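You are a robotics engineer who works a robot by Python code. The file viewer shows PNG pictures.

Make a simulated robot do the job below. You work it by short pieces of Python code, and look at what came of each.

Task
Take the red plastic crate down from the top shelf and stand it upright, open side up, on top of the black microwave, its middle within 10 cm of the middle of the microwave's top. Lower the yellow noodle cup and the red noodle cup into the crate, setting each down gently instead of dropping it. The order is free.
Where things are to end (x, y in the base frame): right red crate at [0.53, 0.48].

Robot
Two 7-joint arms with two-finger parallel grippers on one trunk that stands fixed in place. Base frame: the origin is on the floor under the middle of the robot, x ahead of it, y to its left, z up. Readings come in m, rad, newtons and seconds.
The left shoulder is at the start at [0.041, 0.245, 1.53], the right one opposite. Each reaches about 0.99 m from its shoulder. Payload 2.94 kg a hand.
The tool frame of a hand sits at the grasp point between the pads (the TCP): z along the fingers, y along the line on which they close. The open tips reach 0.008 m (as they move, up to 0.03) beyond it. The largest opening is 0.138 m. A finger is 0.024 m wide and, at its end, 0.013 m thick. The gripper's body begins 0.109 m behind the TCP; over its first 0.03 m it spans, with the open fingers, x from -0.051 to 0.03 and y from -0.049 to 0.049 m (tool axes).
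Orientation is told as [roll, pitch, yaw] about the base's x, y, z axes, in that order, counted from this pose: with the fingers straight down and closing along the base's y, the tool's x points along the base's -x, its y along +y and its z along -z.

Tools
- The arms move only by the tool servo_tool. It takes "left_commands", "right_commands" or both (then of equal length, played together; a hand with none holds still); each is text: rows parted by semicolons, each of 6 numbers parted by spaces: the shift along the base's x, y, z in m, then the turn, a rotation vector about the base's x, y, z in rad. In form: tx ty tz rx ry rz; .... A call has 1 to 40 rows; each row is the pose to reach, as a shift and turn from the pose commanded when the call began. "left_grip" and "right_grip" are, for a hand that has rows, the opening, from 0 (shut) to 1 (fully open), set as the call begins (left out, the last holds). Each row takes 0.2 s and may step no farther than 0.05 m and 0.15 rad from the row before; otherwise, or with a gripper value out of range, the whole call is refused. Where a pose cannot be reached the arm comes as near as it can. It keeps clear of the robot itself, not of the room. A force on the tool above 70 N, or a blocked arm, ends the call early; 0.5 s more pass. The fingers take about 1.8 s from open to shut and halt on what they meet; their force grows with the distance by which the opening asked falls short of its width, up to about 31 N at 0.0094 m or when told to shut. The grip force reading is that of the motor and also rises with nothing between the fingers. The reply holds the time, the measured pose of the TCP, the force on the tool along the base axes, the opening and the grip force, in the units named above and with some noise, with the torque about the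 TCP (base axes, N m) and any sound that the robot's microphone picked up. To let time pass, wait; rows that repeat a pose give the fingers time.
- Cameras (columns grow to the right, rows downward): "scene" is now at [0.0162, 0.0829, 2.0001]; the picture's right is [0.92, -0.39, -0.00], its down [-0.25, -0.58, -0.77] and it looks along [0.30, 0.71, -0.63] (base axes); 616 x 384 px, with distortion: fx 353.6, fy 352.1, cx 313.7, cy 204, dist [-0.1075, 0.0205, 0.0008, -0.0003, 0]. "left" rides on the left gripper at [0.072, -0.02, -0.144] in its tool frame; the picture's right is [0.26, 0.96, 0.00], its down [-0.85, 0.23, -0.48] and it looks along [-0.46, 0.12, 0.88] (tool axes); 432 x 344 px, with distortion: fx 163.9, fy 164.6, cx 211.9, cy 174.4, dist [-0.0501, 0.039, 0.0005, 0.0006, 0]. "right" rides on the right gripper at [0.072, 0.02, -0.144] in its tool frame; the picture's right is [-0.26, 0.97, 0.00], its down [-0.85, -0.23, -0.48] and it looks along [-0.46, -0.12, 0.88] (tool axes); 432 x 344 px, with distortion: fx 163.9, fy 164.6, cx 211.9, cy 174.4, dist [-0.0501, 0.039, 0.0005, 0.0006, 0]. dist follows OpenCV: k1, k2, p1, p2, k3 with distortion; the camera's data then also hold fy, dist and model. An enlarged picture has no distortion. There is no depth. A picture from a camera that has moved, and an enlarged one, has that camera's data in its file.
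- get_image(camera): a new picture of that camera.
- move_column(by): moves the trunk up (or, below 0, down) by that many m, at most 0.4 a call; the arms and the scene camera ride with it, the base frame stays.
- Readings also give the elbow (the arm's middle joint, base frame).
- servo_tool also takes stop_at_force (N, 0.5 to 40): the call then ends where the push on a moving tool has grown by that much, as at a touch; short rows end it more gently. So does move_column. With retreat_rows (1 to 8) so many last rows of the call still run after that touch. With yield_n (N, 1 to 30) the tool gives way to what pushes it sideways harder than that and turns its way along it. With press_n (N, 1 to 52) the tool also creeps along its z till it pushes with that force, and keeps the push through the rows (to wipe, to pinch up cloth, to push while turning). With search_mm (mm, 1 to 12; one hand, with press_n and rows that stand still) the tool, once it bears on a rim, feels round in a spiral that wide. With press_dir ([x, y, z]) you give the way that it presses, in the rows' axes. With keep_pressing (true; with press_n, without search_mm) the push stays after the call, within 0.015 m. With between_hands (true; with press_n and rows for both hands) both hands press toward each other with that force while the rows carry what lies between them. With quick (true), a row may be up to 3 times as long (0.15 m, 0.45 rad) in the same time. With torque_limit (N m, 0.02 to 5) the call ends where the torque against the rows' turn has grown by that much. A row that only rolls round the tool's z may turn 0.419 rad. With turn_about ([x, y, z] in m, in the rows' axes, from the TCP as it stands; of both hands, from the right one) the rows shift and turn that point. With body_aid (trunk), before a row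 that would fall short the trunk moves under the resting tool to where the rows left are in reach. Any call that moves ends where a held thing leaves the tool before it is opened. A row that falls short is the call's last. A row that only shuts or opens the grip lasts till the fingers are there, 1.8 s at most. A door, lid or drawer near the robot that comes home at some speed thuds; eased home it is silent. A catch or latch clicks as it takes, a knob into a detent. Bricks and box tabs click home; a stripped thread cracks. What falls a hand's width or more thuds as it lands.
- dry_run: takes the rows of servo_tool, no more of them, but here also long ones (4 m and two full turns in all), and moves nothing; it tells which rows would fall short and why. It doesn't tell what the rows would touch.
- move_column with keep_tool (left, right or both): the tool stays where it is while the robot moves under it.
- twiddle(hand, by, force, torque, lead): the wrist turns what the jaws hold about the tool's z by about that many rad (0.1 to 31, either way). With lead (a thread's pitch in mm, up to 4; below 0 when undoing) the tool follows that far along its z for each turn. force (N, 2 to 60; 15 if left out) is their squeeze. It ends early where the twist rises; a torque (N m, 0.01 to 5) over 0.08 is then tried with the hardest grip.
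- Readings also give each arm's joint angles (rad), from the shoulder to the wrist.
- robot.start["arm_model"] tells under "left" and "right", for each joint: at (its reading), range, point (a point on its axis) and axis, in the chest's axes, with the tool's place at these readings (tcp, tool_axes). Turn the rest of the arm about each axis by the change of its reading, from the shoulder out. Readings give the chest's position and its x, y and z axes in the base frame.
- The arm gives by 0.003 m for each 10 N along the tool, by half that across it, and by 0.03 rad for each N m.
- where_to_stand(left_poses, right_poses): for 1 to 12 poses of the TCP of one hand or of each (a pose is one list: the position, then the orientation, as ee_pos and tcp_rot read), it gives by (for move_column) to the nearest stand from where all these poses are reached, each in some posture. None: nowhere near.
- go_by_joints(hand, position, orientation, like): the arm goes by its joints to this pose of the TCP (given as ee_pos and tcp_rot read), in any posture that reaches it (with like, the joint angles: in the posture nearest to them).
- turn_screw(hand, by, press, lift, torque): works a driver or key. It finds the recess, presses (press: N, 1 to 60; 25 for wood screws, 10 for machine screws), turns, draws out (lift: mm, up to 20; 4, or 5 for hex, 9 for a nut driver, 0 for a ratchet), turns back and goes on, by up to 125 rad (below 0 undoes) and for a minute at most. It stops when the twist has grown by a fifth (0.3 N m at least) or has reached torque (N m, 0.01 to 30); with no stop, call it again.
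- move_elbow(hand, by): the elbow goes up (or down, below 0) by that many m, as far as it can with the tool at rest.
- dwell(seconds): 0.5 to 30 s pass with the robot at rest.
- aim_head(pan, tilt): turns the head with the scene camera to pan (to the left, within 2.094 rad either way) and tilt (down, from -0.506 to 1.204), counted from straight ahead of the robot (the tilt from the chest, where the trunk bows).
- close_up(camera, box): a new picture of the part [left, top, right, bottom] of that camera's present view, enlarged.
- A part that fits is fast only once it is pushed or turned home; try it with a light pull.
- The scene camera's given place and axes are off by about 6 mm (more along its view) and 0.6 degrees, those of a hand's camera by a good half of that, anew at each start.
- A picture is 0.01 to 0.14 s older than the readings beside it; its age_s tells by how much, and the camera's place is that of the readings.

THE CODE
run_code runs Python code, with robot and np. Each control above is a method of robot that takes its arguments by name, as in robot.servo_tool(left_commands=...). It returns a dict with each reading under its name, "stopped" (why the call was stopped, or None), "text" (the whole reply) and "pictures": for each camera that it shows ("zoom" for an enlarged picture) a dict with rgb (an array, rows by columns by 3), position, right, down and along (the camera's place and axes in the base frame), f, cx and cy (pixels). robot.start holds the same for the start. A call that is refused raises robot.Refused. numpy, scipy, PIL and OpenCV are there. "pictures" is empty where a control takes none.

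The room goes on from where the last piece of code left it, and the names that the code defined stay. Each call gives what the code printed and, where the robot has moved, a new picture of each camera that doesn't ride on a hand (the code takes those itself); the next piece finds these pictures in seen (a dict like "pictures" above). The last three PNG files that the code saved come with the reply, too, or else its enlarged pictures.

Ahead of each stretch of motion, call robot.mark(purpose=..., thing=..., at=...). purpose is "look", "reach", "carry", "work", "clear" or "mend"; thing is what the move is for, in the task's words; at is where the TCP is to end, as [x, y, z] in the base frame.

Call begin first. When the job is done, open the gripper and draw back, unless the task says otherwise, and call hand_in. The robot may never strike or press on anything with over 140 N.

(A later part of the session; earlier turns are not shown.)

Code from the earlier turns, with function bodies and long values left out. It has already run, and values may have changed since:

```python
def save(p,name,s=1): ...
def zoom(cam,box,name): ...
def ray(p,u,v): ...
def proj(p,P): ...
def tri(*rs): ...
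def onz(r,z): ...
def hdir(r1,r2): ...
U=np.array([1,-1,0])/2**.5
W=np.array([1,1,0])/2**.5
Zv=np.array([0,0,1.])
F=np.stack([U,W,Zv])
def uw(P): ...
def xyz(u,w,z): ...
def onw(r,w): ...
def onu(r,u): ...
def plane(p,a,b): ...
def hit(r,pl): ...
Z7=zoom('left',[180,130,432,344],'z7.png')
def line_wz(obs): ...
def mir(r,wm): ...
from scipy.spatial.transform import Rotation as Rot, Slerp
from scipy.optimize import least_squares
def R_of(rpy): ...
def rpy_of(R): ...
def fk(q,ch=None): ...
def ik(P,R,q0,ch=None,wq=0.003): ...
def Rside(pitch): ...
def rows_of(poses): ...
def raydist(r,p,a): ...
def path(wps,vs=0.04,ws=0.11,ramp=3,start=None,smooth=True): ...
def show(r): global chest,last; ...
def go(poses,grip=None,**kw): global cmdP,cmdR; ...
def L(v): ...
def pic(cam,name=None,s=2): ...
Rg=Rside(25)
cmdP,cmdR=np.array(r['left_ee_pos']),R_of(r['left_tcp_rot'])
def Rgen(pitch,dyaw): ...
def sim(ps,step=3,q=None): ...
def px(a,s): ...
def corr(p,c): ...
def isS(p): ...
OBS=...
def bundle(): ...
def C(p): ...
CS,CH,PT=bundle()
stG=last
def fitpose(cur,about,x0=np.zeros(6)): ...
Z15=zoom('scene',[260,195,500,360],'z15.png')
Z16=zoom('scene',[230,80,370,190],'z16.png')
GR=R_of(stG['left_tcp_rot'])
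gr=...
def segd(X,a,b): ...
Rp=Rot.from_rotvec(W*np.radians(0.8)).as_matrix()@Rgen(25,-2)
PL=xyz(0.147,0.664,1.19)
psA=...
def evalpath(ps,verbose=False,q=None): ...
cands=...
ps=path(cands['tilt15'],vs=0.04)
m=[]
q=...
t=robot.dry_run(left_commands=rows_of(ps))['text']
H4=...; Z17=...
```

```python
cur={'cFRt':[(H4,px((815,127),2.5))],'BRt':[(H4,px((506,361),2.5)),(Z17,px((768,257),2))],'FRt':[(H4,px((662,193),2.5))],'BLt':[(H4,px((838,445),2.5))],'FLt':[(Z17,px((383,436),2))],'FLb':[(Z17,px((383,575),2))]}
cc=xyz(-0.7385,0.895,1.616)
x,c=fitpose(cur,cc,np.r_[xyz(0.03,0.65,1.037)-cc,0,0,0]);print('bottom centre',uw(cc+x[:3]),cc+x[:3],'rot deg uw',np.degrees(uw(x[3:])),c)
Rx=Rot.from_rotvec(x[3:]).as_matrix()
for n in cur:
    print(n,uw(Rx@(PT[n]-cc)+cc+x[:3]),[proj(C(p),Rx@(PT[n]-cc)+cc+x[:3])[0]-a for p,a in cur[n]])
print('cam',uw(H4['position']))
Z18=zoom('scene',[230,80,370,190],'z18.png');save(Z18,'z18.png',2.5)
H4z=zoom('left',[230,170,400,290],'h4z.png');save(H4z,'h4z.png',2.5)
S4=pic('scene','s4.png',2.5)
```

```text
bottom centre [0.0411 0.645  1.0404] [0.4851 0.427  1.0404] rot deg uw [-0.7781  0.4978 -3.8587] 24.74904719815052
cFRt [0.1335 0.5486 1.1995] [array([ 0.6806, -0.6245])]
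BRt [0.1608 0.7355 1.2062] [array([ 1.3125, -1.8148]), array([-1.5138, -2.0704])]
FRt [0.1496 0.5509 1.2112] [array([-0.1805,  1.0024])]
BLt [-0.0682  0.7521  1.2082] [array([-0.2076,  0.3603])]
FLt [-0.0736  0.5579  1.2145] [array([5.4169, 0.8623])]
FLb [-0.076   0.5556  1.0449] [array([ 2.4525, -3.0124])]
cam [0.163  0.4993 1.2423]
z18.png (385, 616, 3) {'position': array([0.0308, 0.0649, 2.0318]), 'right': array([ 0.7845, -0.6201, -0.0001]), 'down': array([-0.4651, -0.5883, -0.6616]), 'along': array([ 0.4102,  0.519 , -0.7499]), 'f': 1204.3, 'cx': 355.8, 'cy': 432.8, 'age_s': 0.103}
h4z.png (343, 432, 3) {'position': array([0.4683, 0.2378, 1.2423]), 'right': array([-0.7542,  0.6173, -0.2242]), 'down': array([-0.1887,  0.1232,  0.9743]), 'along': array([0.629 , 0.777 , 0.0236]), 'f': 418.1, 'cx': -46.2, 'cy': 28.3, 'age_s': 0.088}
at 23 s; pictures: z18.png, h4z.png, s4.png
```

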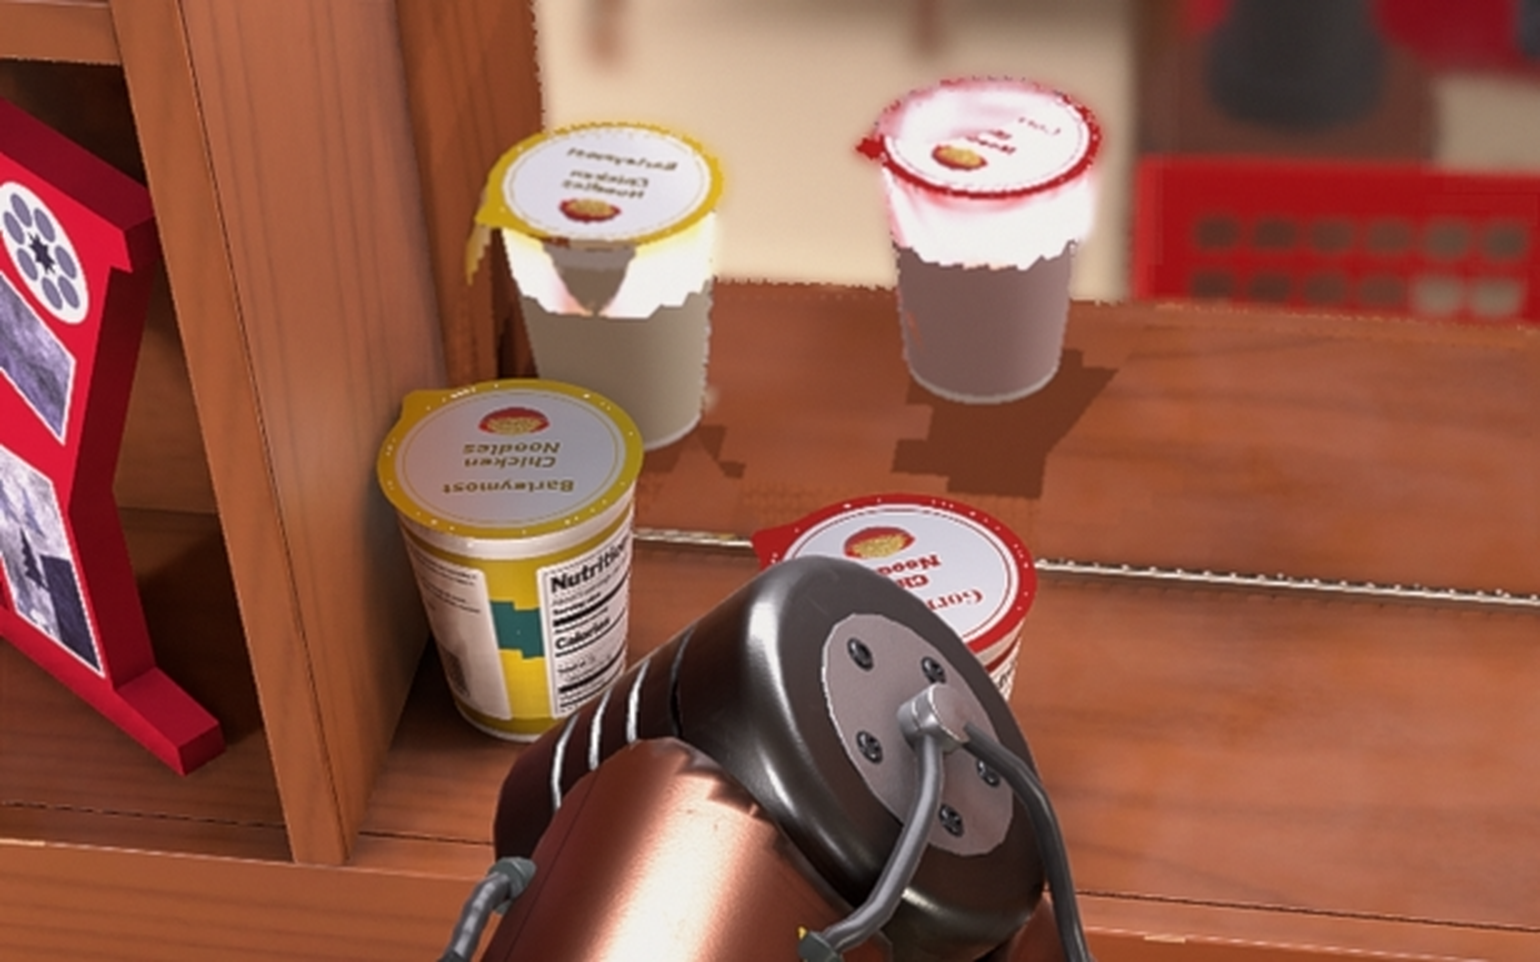

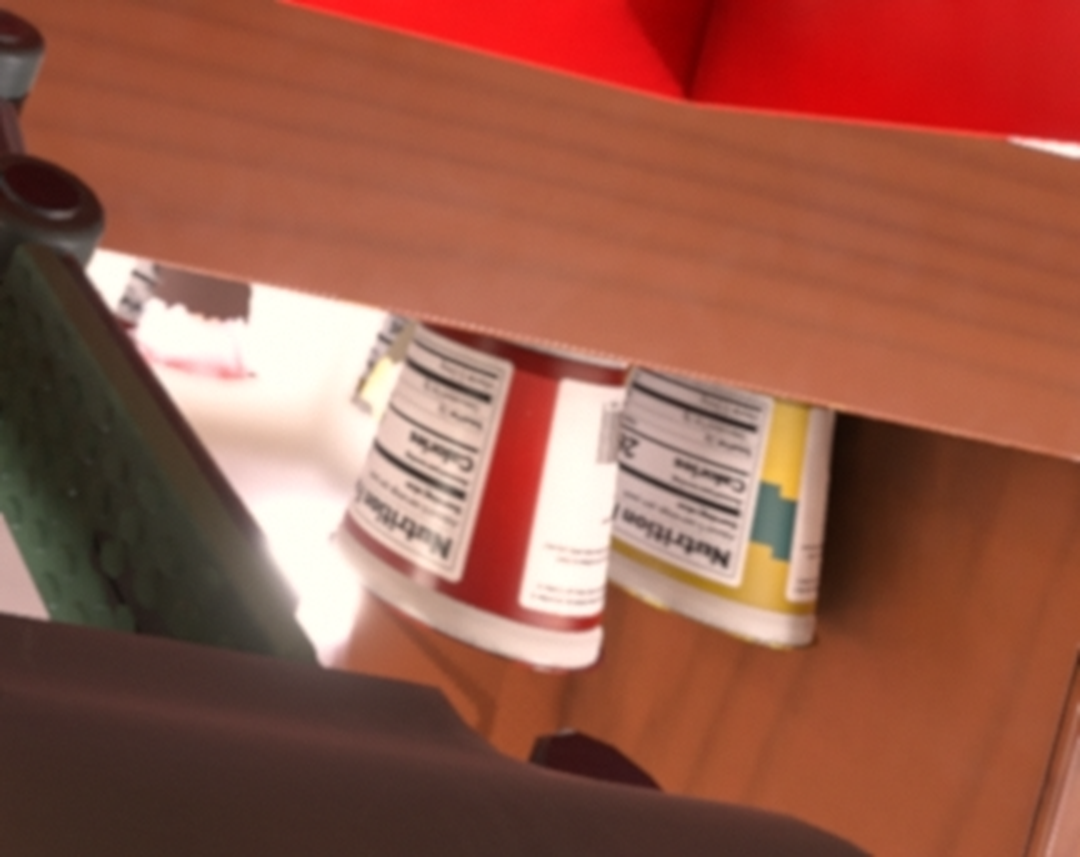

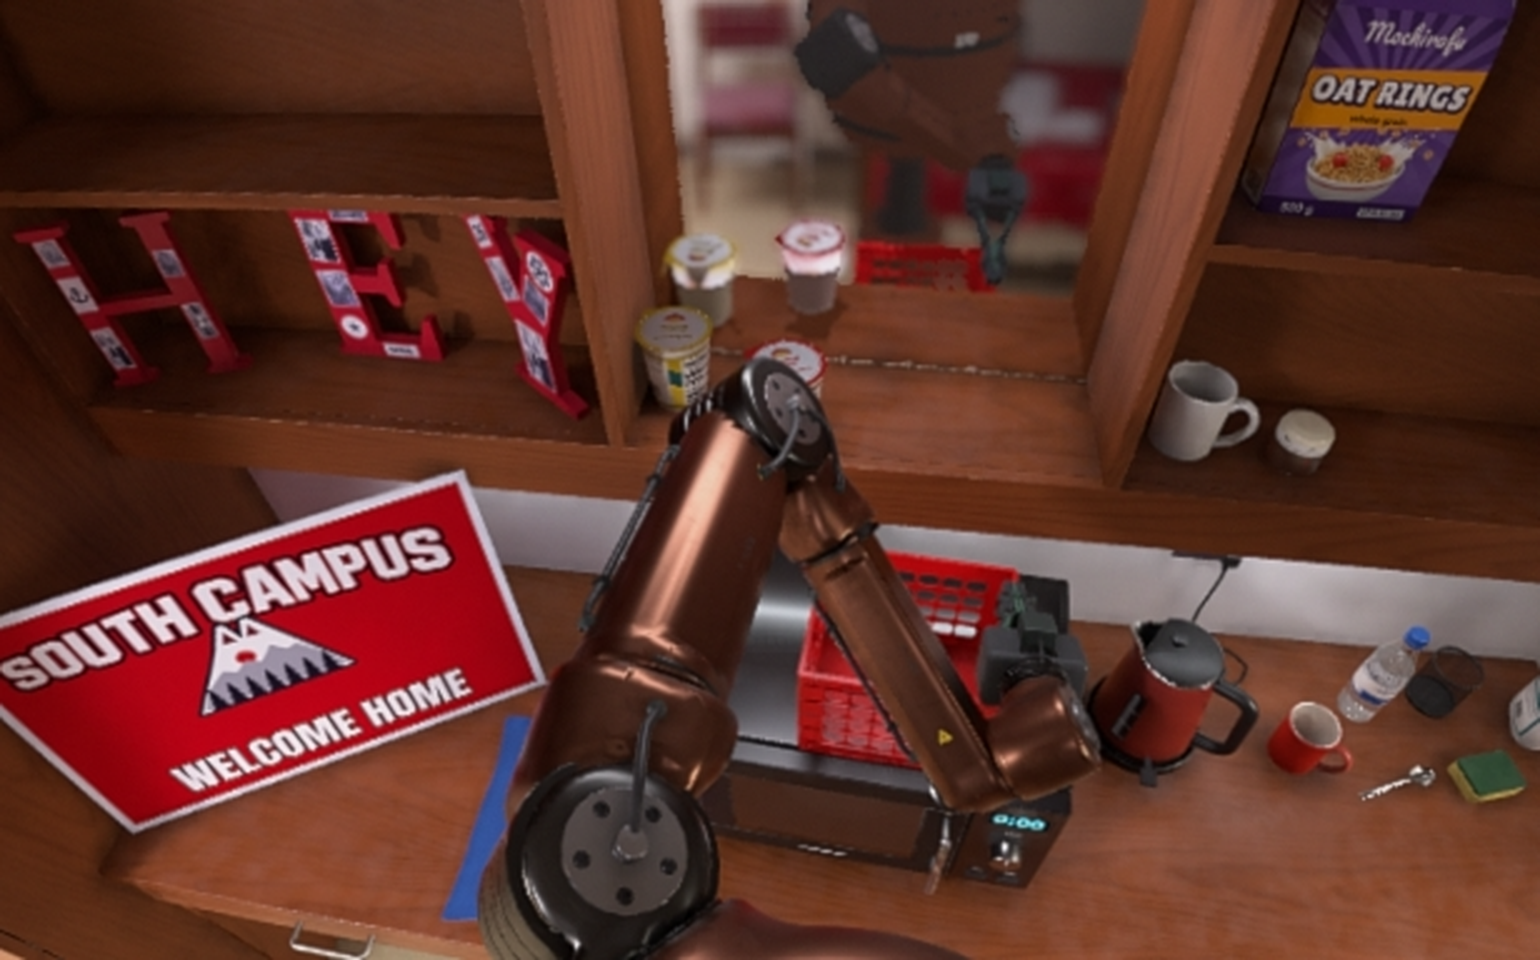

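```python
print('beam top',line_wz([(C(Z16),px((682,898),2.5)),(C(Z16),px((1166,940),2.5)),(C(H4z),px((420,318),2.5)),(C(H4z),px((110,250),2.5)),(C(H4z),px((1070,457),2.5)),(C(H4),px((10,379),2.5)),(C(Z7),(430,135))]))
print('beam bot',line_wz([(C(Z15),px((600,84),2.5)),(C(Z15),px((1250,143),2.5)),(C(H4),px((500,344),2.5)),(C(H4),px((10,220),2.5)),(C(Z7),(430,41)),(C(Z7),(265,103))]))
print('mirror bottom',line_wz([(C(Z16),px((700,538),2.5)),(C(Z16),px((1500,600),2.5)),(C(Z7),(430,251)),(C(Z7),(332,272))]))
for n,a,b in[('Y label top',(541,569),(738,587)),('Y teal',(549,652),(755,540)),('Y teal2',(546,620),(753,541)),('R label top',(972,688),(458,581)),('R label2',(920,702),(521,608))]:
    t=tri(ray(C(Z16),*px(a,2.5)),ray(C(H4z),*px(b,2.5)));print(n,uw(t[0]),t[1])
for wm in(0.98,0.985,0.99,0.995):
  for a,b in[((511,457),(605,183)),((899,581),(989,137))]:
    P=tri(ray(C(Z16),*px(a,2.5)),mir(ray(C(Z16),*px(b,2.5)),wm));print(wm,uw(P[0]),P[1],(proj(C(H4z),P[0])[0]+.5)*2.5)
```

```text
beam top (array([0.7995, 1.2864]), array([ 0.0014,  0.0004,  0.0003, -0.0003,  0.0006,  0.0002, -0.0022]))
beam bot (array([0.7982, 1.1899]), array([ 0.0007, -0.0009, -0.0005,  0.0004,  0.0015, -0.0013]))
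mirror bottom (array([1.0002, 1.2859]), array([ 0.0011, -0.0011,  0.0009, -0.0009]))
Y label top [-0.253   0.8688  1.3747] [0.001, 0.001]
Y teal [-0.2477  0.8578  1.3506] [0.0047, 0.0047]
Y teal2 [-0.2523  0.8663  1.3547] [0.0015, 0.0015]
R label top [-0.0988  0.8236  1.3742] [0.0007, 0.0007]
R label2 [-0.115   0.8138  1.3751] [0.0008, 0.0008]
0.98 [-0.2663  0.8933  1.4018] [0.0003, 0.0003] [700.9213 623.5959]
0.98 [-0.1247  0.8429  1.4006] [0.0012, 0.0012] [474.5405 636.2604]
0.985 [-0.2676  0.8978  1.3983] [0.0003, 0.0003] [696.2497 610.1991]
0.985 [-0.1252  0.8471  1.3971] [0.0012, 0.0012] [470.3503 620.4611]
0.99 [-0.2689  0.9023  1.3949] [0.0003, 0.0003] [691.6732 597.075 ]
0.99 [-0.1258  0.8514  1.3937] [0.0012, 0.0012] [466.2524 605.0095]
0.995 [-0.2702  0.9069  1.3914] [0.0003, 0.0003] [687.1888 584.2153]
0.995 [-0.1263  0.8556  1.3902] [0.0012, 0.0012] [462.2436 589.8941]
at 23 s; pictures: none, as the robot has not moved
```

```python
R2=Rgen(50,-3.7);G2=xyz(0.152,0.632,1.183)
robot.mark(purpose='mend',thing='red plastic crate',at=L(G2))
ps=path([(xyz(0.151,0.638,1.243),Rgen(41,-3.7)),(G2,R2)],vs=0.02,ws=0.09,ramp=2)
t=robot.dry_run(left_commands=rows_of(ps))['text'];print(len(ps),t)
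if t.startswith('every'):
    go(ps,grip=0.33)
    H5=pic('left','h5.png',2.5)
    Z19=zoom('scene',[290,190,460,330],'z19.png');save(Z19,'z19.png',2)
```

```text
9 every row is in reach
t 25.6 stopped None | uw [0.1529 0.6316 1.184 ] rot [0.003, -0.702, 0.721] F [-0.7, -0.1, 0.1] T [0.0, 0.02, 0.0] width 0.0448 ff 0.1
 q [1.211, 1.105, -1.824, 2.133, 0.536, -1.447, 2.346] elbow uw [-0.1497  0.5747  1.5479] chest [0.0001, 0.0012, 1.5627] [1.0, 0.0, 0.0006]
  > left joints allow a turn about the tool's z of: [5.76, -2.269]
z19.png (385, 616, 3) {'position': array([0.0308, 0.0645, 2.0328]), 'right': array([ 0.7845, -0.6201, -0.0002]), 'down': array([-0.4651, -0.5881, -0.6617]), 'along': array([ 0.4102,  0.5192, -0.7498]), 'f': 939.2, 'cx': 139.0, 'cy': 38.1, 'age_s': 0.1}
at 26 s; pictures: scene, h5.png, z19.png
```

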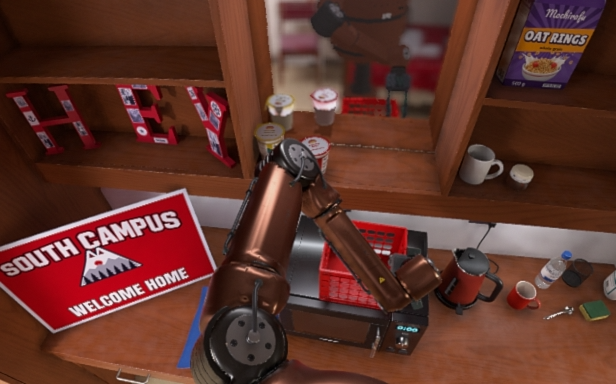

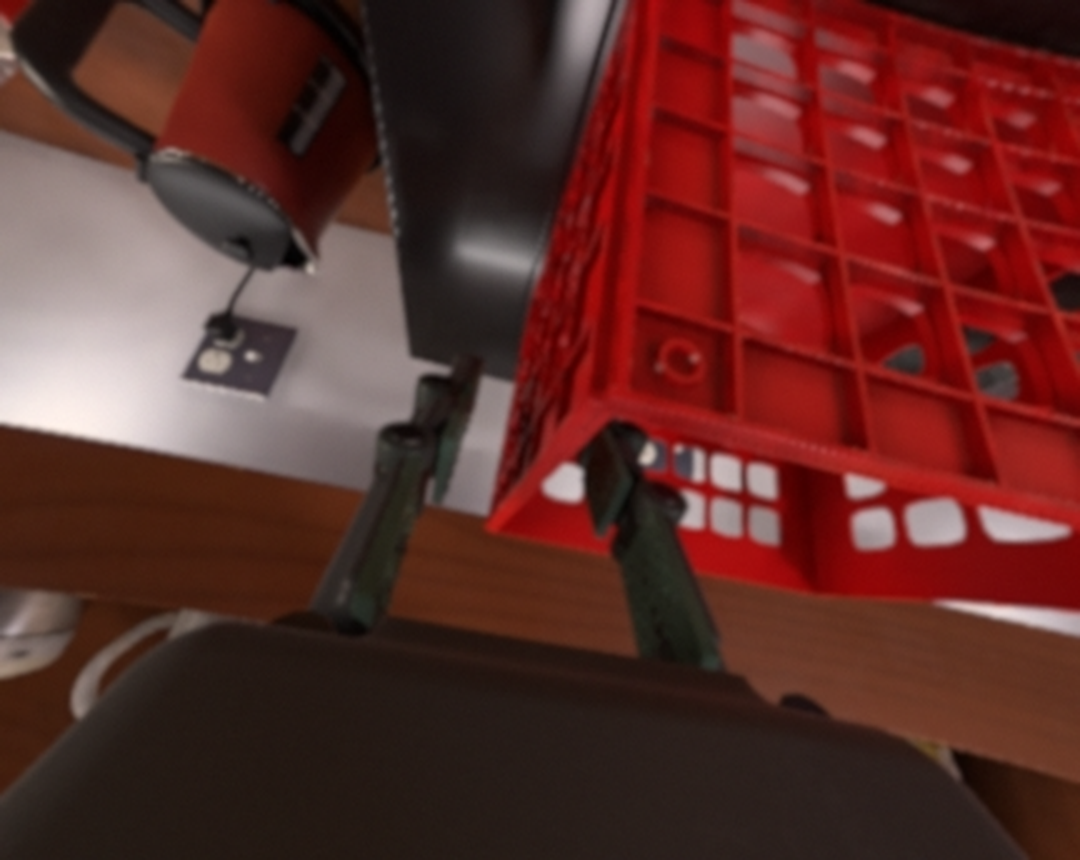

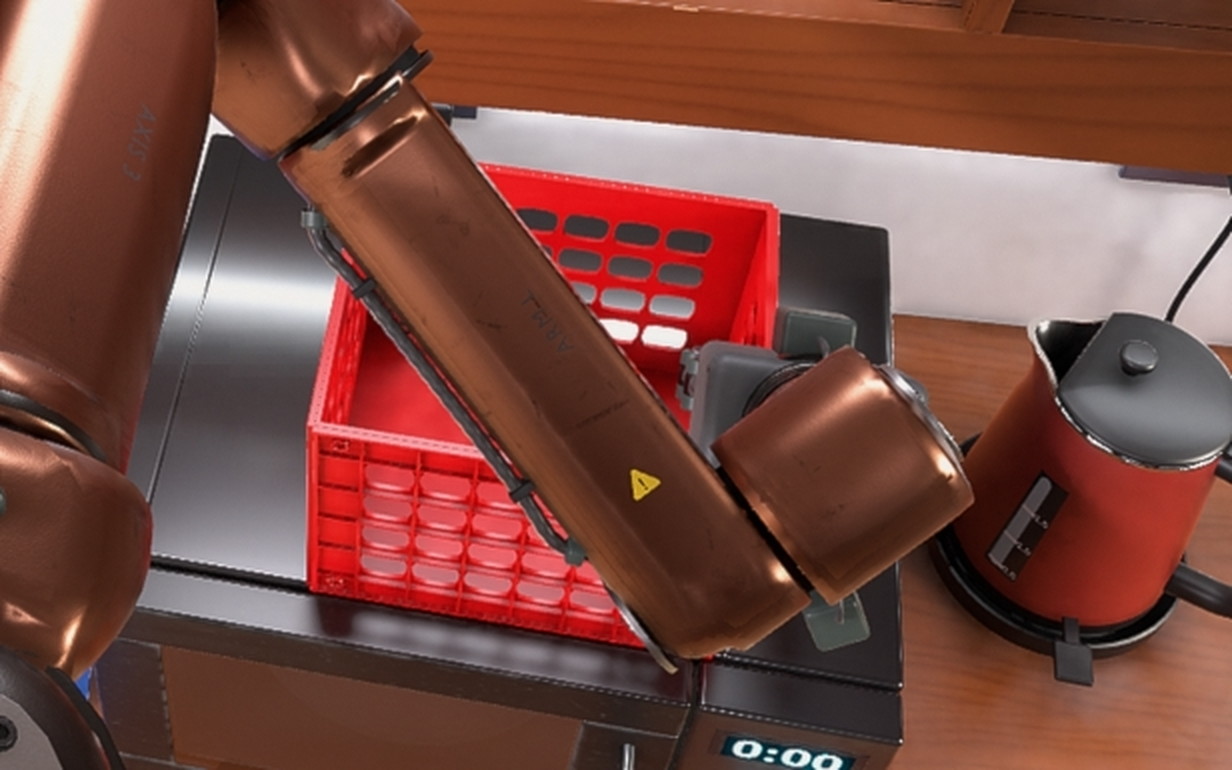

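```python
for n,ob in dict(cFRt=[(H4,px((815,127),2.5)),(H5,px((678,362),2.5))],BRt=[(H4,px((506,361),2.5)),(H5,px((485,529),2.5)),(Z19,px((777,203),2))],FRt=[(H4,px((662,193),2.5)),(H5,px((588,400),2.5))]).items():
    t=tri(*[ray(C(p),*a) for p,a in ob]);print(n,uw(t[0]),t[1])
print('FLt',uw(onz(ray(C(Z19),*px((306,428),2)),1.208)),'FLb',uw(onz(ray(C(Z19),*px((307,592),2)),1.037)))
PL2=G2+xyz(-0.003,0.038,0)
robot.mark(purpose='mend',thing='red plastic crate',at=L(PL2))
r=go([(G2,R2)],grip=0)
if 0.002<r['left_gripper_width']<0.015 and not r['stopped']:
    R2b=Rot.from_rotvec(W*np.radians(0.6)).as_matrix()@R2
    ps=path([(G2+xyz(0,0.004,0.014),R2b),(PL2+xyz(0,-0.004,0.014),R2b),(PL2+[0,0,0.007],R2b)],vs=0.012,ramp=1)
    r=go(ps)
    if not r['stopped']:
        r=go([(PL2+[0,0,z],R2b) for z in(0.005,0.003,0.001,-0.001,-0.003)],stop_at_force=3)
H6=pic('left','h6.png',2.5)
Z20=zoom('scene',[290,190,460,330],'z20.png');save(Z20,'z20.png',2)
```

```text
cFRt [0.1331 0.5504 1.1971] [0.0011, 0.0011]
BRt [0.1623 0.7311 1.2091] [0.0007, 0.0011, 0.0008]
FRt [0.149  0.5558 1.2069] [0.0012, 0.0012]
FLt [-0.0814  0.5594  1.208 ] FLb [-0.0799  0.5552  1.037 ]
t 26.8 stopped None | uw [0.152  0.6326 1.1826] rot [0.003, -0.702, 0.721] F [-0.2, -1.2, -0.1] T [-0.02, 0.01, 0.0] width 0.0061 ff 30.7
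 q [1.211, 1.105, -1.824, 2.133, 0.536, -1.445, 2.344] elbow uw [-0.1497  0.5747  1.5479] chest [0.0002, 0.0012, 1.5627] [1.0, 0.0, 0.0006]
  > left_mean force: [-0.03, 0.21, -0.03]
  > left joints allow a turn about the tool's z of: [5.76, -2.269]
t 28.6 stopped None | uw [0.1508 0.6713 1.1899] rot [0.016, -0.697, 0.714] F [0.7, 0.1, -1.7] T [-0.19, -0.16, 0.01] width 0.0061 ff 30.8
 q [1.239, 1.147, -1.824, 2.068, 0.576, -1.361, 2.265] elbow uw [-0.1609  0.5746  1.5618] chest [-0.0004, 0.0008, 1.5622] [1.0, 0.0, 0.0005]
  > left joints allow a turn about the tool's z of: [5.585, -2.443]
t 30.3 stopped stopped in row 5 (left hand): the force on the tool changed by as much as was asked; the commanded pose now lies on the row's line, as far along as the tool got | uw [0.1505 0.6719 1.1832] rot [0.02, -0.701, 0.711] F [0.3, 0.8, -0.7] T [-0.06, -0.21, 0.02] width 0.0061 ff 30.9
 q [1.225, 1.134, -1.824, 2.053, 0.564, -1.361, 2.269] elbow uw [-0.1597  0.5757  1.5546] chest [-0.0003, 0.0007, 1.5622] [1.0, 0.0, 0.0004]
  > left joints allow a turn about the tool's z of: [5.585, -2.443]
  > stopped in row 5 (left hand): the force on the tool changed by as much as was asked; the commanded pose now lies on the row's line, as far along as the tool got
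z20.png (385, 616, 3) {'position': array([0.0311, 0.0647, 2.0317]), 'right': array([ 0.7845, -0.6201, -0.0003]), 'down': array([-0.4652, -0.5882, -0.6615]), 'along': array([ 0.4101,  0.5191, -0.7499]), 'f': 939.2, 'cx': 139.0, 'cy': 38.1, 'age_s': 0.072}
at 30 s; pictures: scene, h6.png, z20.png
```

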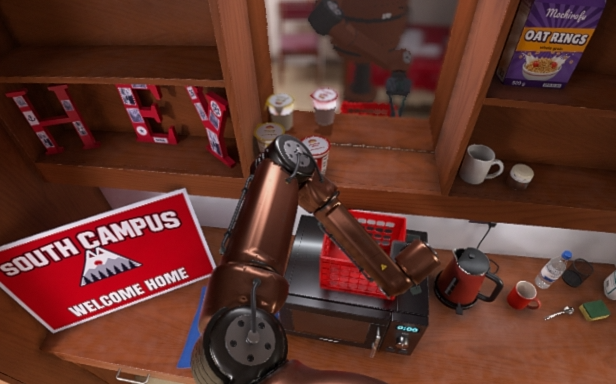

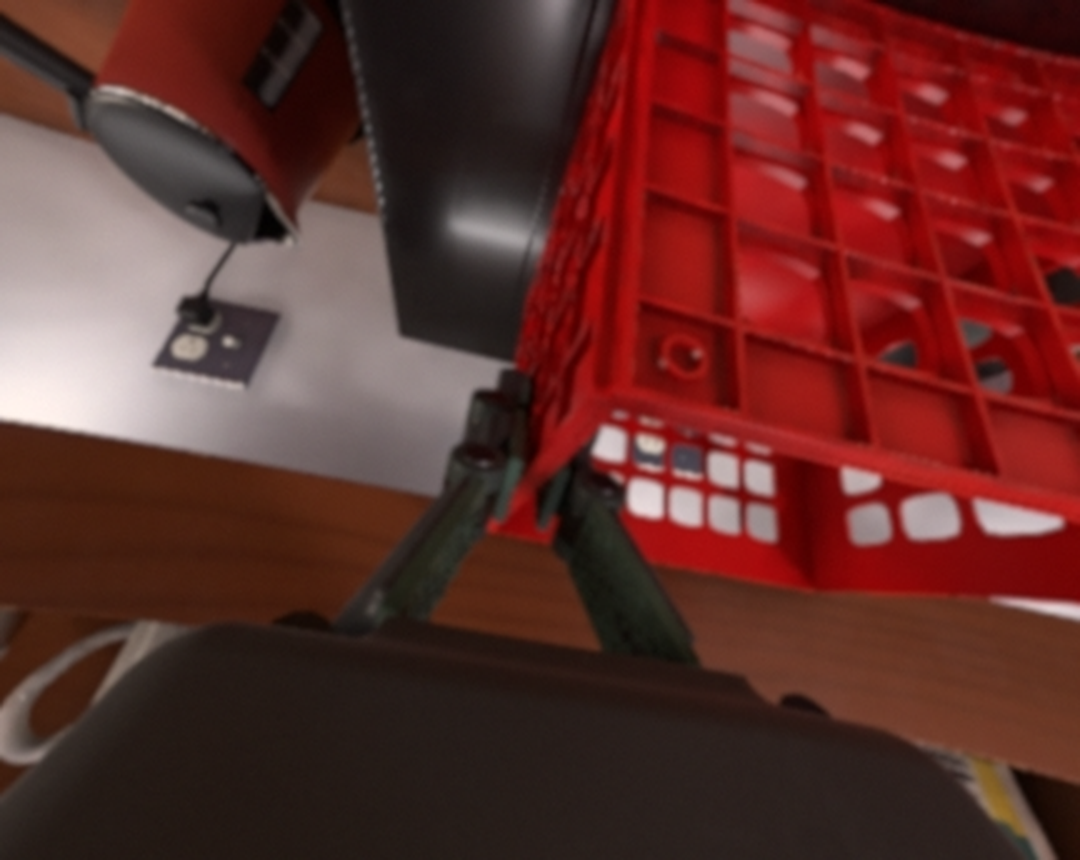

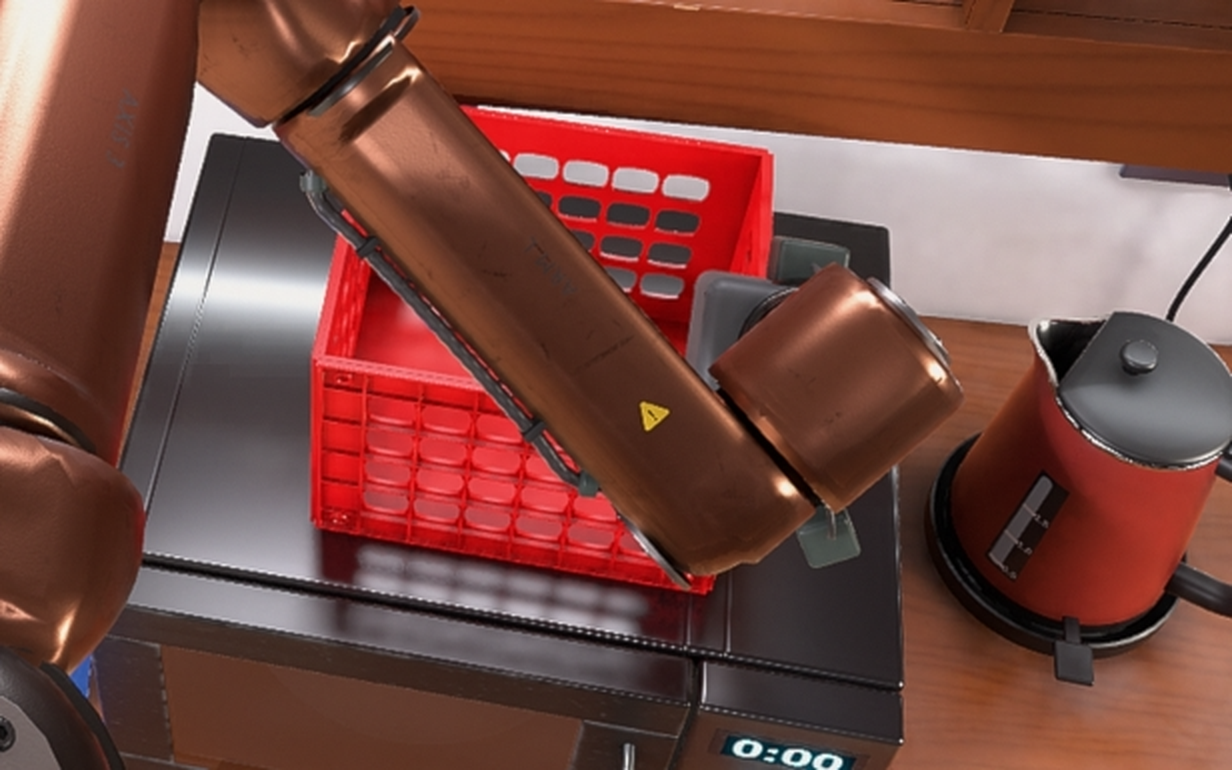

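```python
def circ(p,pts,z,s):
    X=np.array([uw(onz(ray(C(p),*px(a,s)),z))[:2] for a in pts])
    r=least_squares(lambda c:np.linalg.norm(X-c[:2],axis=1)-c[2],np.r_[X.mean(0),.04]);return r.x,np.abs(r.fun).max()
print('Y lid',circ(Z16,[(379,465),(645,450),(525,380),(500,538),(420,520),(605,510),(605,398)],1.393,2.5))
print('R lid',circ(Z16,[(761,585),(1039,580),(905,494),(900,669),(800,642),(1000,641),(1000,521)],1.393,2.5))
print('Y bot',circ(Z16,[(462,712),(495,736),(540,743),(590,732),(622,700)],1.286,2.5))
print('R bot',circ(Z16,[(816,832),(850,860),(900,870),(955,857),(988,825)],1.286,2.5))
for a in[(346,864),(180,10)]:print('post',uw(onw(ray(C(Z16),*px(a,2.5)),0.80)))
print('post foot',uw(onz(ray(C(Z16),*px((425,650),2.5)),1.286)),'right post',uw(onw(ray(C(S4),*px((1103,485),2.5)),0.80)))
for a,z in[((312,360),1.208),((772,150),1.208),((313,529),1.037),((711,594),1.037)]:print('crate',uw(onz(ray(C(Z20),*px(a,2)),z)))
def Rdown(side,lean=0,dyaw=0):
    z=-Zv;x=side*U;R=np.stack([x,np.cross(z,x),z],1)
    return Rot.from_euler('z',np.radians(dyaw)).as_matrix()@Rot.from_rotvec(W*np.radians(lean)).as_matrix()@R
print(uw(Rdown(1,10)[:,2]))
for side,lean in[(1,12),(-1,25)]:
    print('side',side)
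    Rr=Rdown(side);Ry=Rdown(side,lean)
    segs=[[(xyz(0.148,0.65,1.27),Rgen(58,-3.7)),(xyz(0.03,0.72,1.41),Rgen(80,side*40)),(xyz(-0.126,0.854,1.47),Rr)],[(xyz(-0.126,0.854,1.378),Rr)],
      [(xyz(-0.11,0.84,1.41),Rr),(xyz(0.09,0.68,1.37),Rdown(side,0,-4)),(xyz(0.09,0.68,1.135),Rdown(side,0,-4))],
      [(xyz(0.09,0.68,1.30),Rdown(side,0,-4)),(xyz(-0.1,0.84,1.42),Rr),(xyz(-0.23,0.906,1.45),Ry),(xyz(-0.27,0.906,1.38),Ry)],
      [(xyz(-0.22,0.89,1.41),Ry),(xyz(-0.015,0.69,1.37),Rdown(side,lean,-4)),(xyz(-0.015,0.69,1.135),Rdown(side,lean,-4))]]
    st=(cmdP,cmdR);q=None
    for s_ in segs:
        ps=path(s_,start=st);q=sim(ps,5,q);st=ps[-1];print()
    print(robot.dry_run(left_commands=rows_of(sum(segs,[])))['text'])
```

```text
Y lid (array([-0.2695,  0.9051,  0.0457]), np.float64(0.0006979041991517776))
R lid (array([-0.127 ,  0.8536,  0.0461]), np.float64(0.00040402795694626653))
Y bot (array([-0.2696,  0.9071,  0.0319]), np.float64(0.0005613854499740001))
R bot (array([-0.1279,  0.8573,  0.0331]), np.float64(8.90017555619238e-05))
post [-0.3181  0.8     1.2913]
post [-0.3169  0.8     1.6153]
post foot [-0.3182  0.9229  1.286 ] right post [0.2485 0.8    1.2926]
crate [-0.0826  0.5995  1.208 ]
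crate [0.1607 0.769  1.208 ]
crate [-0.0807  0.5945  1.037 ]
crate [0.1485 0.5804 1.037 ]
[-0.1736 -0.     -0.9848]
side 1
[0.15  0.669 1.192] [ 1.24  1.15 -1.81  2.07  0.59 -1.36  2.26] el [-0.16  0.58  1.56] wr [0.14 0.51 1.39] 0.0
[0.123 0.663 1.334] [ 1.49  1.4  -1.61  2.18  1.21 -1.37  2.05] el [-0.22  0.56  1.66] wr [0.12 0.56 1.57] 0.0
[0.047 0.708 1.399] [ 1.58  1.52 -1.53  1.95  1.63 -1.51  2.11] el [-0.26  0.54  1.69] wr [0.08 0.66 1.65] 0.0
[-0.041  0.776  1.447] [ 1.6   1.6  -1.51  1.61  1.82 -1.62  2.21] el [-0.29  0.53  1.69] wr [-0.02  0.77  1.7 ] 0.0
[-0.121  0.849  1.47 ] [ 1.59  1.59 -1.52  1.23  1.85 -1.65  2.29] el [-0.28  0.53  1.69] wr [-0.12  0.85  1.73] 0.0
[-0.126  0.854  1.47 ] [ 1.59  1.58 -1.53  1.2   1.85 -1.65  2.3 ] el [-0.28  0.53  1.69] wr [-0.13  0.85  1.73] 0.0

[-0.126  0.854  1.462] [ 1.57  1.59 -1.53  1.21  1.86 -1.63  2.3 ] el [-0.28  0.53  1.69] wr [-0.13  0.85  1.72] 0.0
[-0.126  0.854  1.378] [ 1.44  1.59 -1.57  1.29  1.87 -1.45  2.32] el [-0.29  0.54  1.67] wr [-0.13  0.85  1.64] 0.0

[-0.123  0.851  1.387] [ 1.46  1.59 -1.57  1.3   1.87 -1.46  2.33] el [-0.29  0.54  1.67] wr [-0.12  0.85  1.64] 0.0
[-0.007  0.756  1.401] [ 1.55  1.59 -1.54  1.69  1.84 -1.47  2.71] el [-0.29  0.53  1.68] wr [-0.01  0.76  1.66] 0.0
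[0.09  0.68  1.308] [ 1.59  1.42 -1.74  1.87  1.76 -1.22  2.98] el [-0.23  0.55  1.68] wr [0.09 0.68 1.56] 0.0001
[0.09  0.68  1.145] [ 1.69  1.1  -2.36  1.74  1.84 -0.65  2.98] el [-0.12  0.57  1.67] wr [0.09 0.68 1.4 ] 0.0
[0.09  0.68  1.135] [ 1.68  1.08 -2.37  1.73  1.84 -0.63  2.98] el [-0.11  0.57  1.67] wr [0.09 0.68 1.39] 0.0

[0.09  0.68  1.145] [ 1.7   1.1  -2.37  1.74  1.85 -0.64  2.98] el [-0.11  0.56  1.67] wr [0.09 0.68 1.4 ] 0.0
[0.09  0.68  1.306] [ 2.01  1.28 -2.34  1.85  1.98 -0.95  2.89] el [-0.18  0.53  1.75] wr [0.09 0.68 1.56] 0.0
[-0.031  0.788  1.396] [ 2.08  1.48 -2.32  1.54  2.08 -1.24  2.51] el [-0.25  0.52  1.75] wr [-0.03  0.79  1.65] 0.0
[-0.184  0.891  1.444] [ 1.89  1.4  -2.29  0.93  2.12 -1.48  2.04] el [-0.22  0.54  1.72] wr [-0.15  0.89  1.7 ] 0.0
[-0.27   0.906  1.38 ] [ 1.7   1.42 -2.29  0.82  2.13 -1.38  1.9 ] el [-0.23  0.55  1.68] wr [-0.22  0.91  1.63] 0.0

[-0.262  0.904  1.386] [ 1.72  1.42 -2.29  0.85  2.12 -1.39  1.92] el [-0.23  0.55  1.69] wr [-0.21  0.9   1.64] 0.0
[-0.129  0.819  1.405] [ 2.06  1.5  -2.37  1.44  1.96 -1.39  2.4 ] el [-0.26  0.52  1.74] wr [-0.08  0.82  1.66] 0.0
[-0.015  0.69   1.352] [ 2.12  1.44 -2.38  1.91  1.89 -1.25  2.85] el [-0.24  0.52  1.76] wr [0.04 0.69 1.6 ] 0.0
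[-0.015  0.69   1.165] [ 1.72  1.24 -2.4   1.82  1.73 -0.86  2.98] el [-0.16  0.56  1.68] wr [0.04 0.69 1.42] 0.0
[-0.015  0.69   1.135] [ 1.71  1.15 -2.49  1.78  1.77 -0.75  2.98] el [-0.13  0.56  1.68] wr [0.04 0.69 1.39] 0.0

every row is in reach
side -1
[0.15  0.669 1.192] [ 1.24  1.15 -1.81  2.07  0.59 -1.36  2.26] el [-0.16  0.58  1.56] wr [0.14 0.51 1.39] 0.0
[0.119 0.665 1.336] [ 1.49  1.46 -1.64  2.21  1.2  -1.28  1.72] el [-0.24  0.55  1.66] wr [0.1  0.57 1.57] 0.0
[0.03 0.72 1.41] [ 1.58  1.68 -1.54  1.96  1.73 -1.3   0.68] el [-0.31  0.52  1.69] wr [0.   0.69 1.66] 0.0
[-0.063  0.794  1.458] [ 1.59  1.66 -1.5   1.52  1.89 -1.57 -0.24] el [-0.31  0.52  1.69] wr [-0.08  0.79  1.71] 0.0
[-0.126  0.854  1.47 ] [ 1.57  1.58 -1.5   1.2   1.85 -1.66 -0.84] el [-0.28  0.53  1.69] wr [-0.13  0.85  1.73] 0.0

[-0.126  0.854  1.462] [ 1.56  1.59 -1.51  1.21  1.85 -1.64 -0.84] el [-0.28  0.53  1.69] wr [-0.13  0.85  1.72] 0.0
[-0.126  0.854  1.378] [ 1.43  1.59 -1.55  1.29  1.87 -1.45 -0.82] el [-0.29  0.54  1.67] wr [-0.13  0.85  1.64] 0.0

[-0.123  0.851  1.387] [ 1.44  1.59 -1.55  1.3   1.86 -1.47 -0.81] el [-0.29  0.54  1.67] wr [-0.12  0.85  1.64] 0.0
[-0.007  0.756  1.401] [ 1.53  1.59 -1.52  1.69  1.84 -1.47 -0.43] el [-0.29  0.53  1.68] wr [-0.01  0.76  1.66] 0.0
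[0.09  0.68  1.308] [ 1.45  1.43 -1.56  1.88  1.72 -1.29 -0.15] el [-0.24  0.56  1.66] wr [0.09 0.68 1.56] 0.0
[0.09  0.68  1.145] [ 1.22  1.27 -1.66  1.76  1.52 -1.03 -0.1 ] el [-0.2   0.57  1.58] wr [0.09 0.68 1.4 ] 0.0
[0.09  0.68  1.135] [ 1.21  1.26 -1.67  1.75  1.51 -1.01 -0.1 ] el [-0.2   0.57  1.58] wr [0.09 0.68 1.39] 0.0

[0.09  0.68  1.145] [ 1.22  1.27 -1.66  1.76  1.52 -1.03 -0.1 ] el [-0.2   0.57  1.58] wr [0.09 0.68 1.4 ] 0.0
[0.088 0.682 1.314] [ 1.46  1.44 -1.56  1.87  1.73 -1.3  -0.15] el [-0.24  0.56  1.66] wr [0.09 0.68 1.57] 0.0
[-0.043  0.798  1.4  ] [ 1.5   1.59 -1.52  1.53  1.84 -1.49 -0.56] el [-0.29  0.54  1.68] wr [-0.04  0.8   1.66] 0.0
[-0.186  0.892  1.444] [ 1.53  1.43 -1.61  0.97  1.65 -1.72 -0.97] el [-0.23  0.56  1.67] wr [-0.11  0.89  1.69] 0.0
[-0.27   0.906  1.38 ] [ 1.39  1.44 -1.68  0.93  1.59 -1.6  -1.05] el [-0.25  0.56  1.64] wr [-0.16  0.91  1.61] 0.0

[-0.262  0.904  1.386] [ 1.4   1.44 -1.68  0.94  1.59 -1.61 -1.03] el [-0.24  0.56  1.64] wr [-0.15  0.9   1.62] 0.0
[-0.129  0.819  1.405] [ 1.53  1.5  -1.64  1.44  1.62 -1.75 -0.61] el [-0.26  0.55  1.67] wr [-0.02  0.82  1.64] 0.0
[-0.015  0.69   1.352] [ 1.53  1.43 -1.63  1.86  1.69 -1.72 -0.16] el [-0.23  0.56  1.67] wr [0.09 0.68 1.58] 0.0
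[-0.015  0.69   1.165] [ 1.26  1.25 -1.73  1.74  1.5  -1.42 -0.09] el [-0.19  0.57  1.59] wr [0.09 0.68 1.4 ] 0.0
[-0.015  0.69   1.135] [ 1.22  1.21 -1.75  1.7   1.47 -1.38 -0.09] el [-0.18  0.58  1.57] wr [0.09 0.68 1.37] 0.0

every row is in reach
at 30 s; pictures: scene
```

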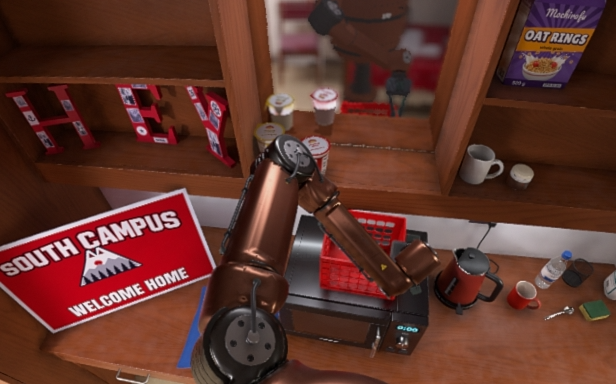

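```python
RC=xyz(-0.127,0.8555,1.391);YC=xyz(-0.2697,0.9065,1.391)
Rr=Rdown(1,0,-14)
robot.mark(purpose='clear',thing='red plastic crate',at=L(cmdP))
go([(cmdP,cmdR)],grip=0.2)
cmdP,cmdR=np.array(last['left_ee_pos']),R2b
robot.mark(purpose='reach',thing='red noodle cup',at=L(RC-[0,0,.012]))
ps=path([(xyz(0.146,0.655,1.275),Rgen(59,-3)),(xyz(0.03,0.72,1.41),Rgen(81,36)),(xyz(-0.07,0.805,1.452),Rgen(88,66)),(RC+[0,0,.06],Rr)],vs=0.04,ws=0.125,ramp=2)
t=robot.dry_run(left_commands=rows_of(ps))['text'];print(len(ps),t)
if t.startswith('every'):
    go(ps,grip=0.83)
    H7=pic('left','h7.png',3)
    Z21=zoom('scene',[290,190,460,330],'z21.png');save(Z21,'z21.png',2)
    Z22=zoom('scene',[230,40,400,190],'z22.png');save(Z22,'z22.png',2)
```

```text
t 31.4 stopped None | uw [0.1492 0.6705 1.1829] rot [0.018, -0.7, 0.71] F [-0.8, -0.4, 0.7] T [0.02, -0.02, -0.02] width 0.028 ff 0.1
 q [1.223, 1.136, -1.824, 2.053, 0.564, -1.36, 2.269] elbow uw [-0.1606  0.5754  1.5565] chest [-0.0005, 0.0005, 1.5622] [1.0, 0.0, 0.0006]
  > left_mean force: [-0.05, 0.18, -0.06]
  > left joints allow a turn about the tool's z of: [5.585, -2.443]
18 every row is in reach
t 35.6 stopped None | uw [-0.1261  0.855   1.4514] rot [-0.002, -0.002, 2.112] F [0.2, 0.7, 0.6] T [0.0, -0.02, -0.03] width 0.1148 ff 0.0
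 q [1.557, 1.587, -1.534, 1.22, 1.857, -1.611, 2.054] elbow uw [-0.2852  0.5308  1.6857] chest [-0.0008, 0.001, 1.5621] [1.0, 0.0, 0.0007]
  > left joints allow a turn about the tool's z of: [5.061, -0.873]
z21.png (385, 616, 3) {'position': array([0.0306, 0.0651, 2.0316]), 'right': array([ 0.7845, -0.6201,  0.0001]), 'down': array([-0.465 , -0.5883, -0.6615]), 'along': array([ 0.4103,  0.5189, -0.7499]), 'f': 939.2, 'cx': 139.0, 'cy': 38.1, 'age_s': 0.076}
z22.png (385, 616, 3) {'position': array([0.0306, 0.0651, 2.0316]), 'right': array([ 0.7845, -0.6201,  0.0001]), 'down': array([-0.465 , -0.5883, -0.6615]), 'along': array([ 0.4103,  0.5189, -0.7499]), 'f': 873.1, 'cx': 304.5, 'cy': 419.6, 'age_s': 0.076}
at 36 s; pictures: scene, h7.png, z21.png, z22.png
```

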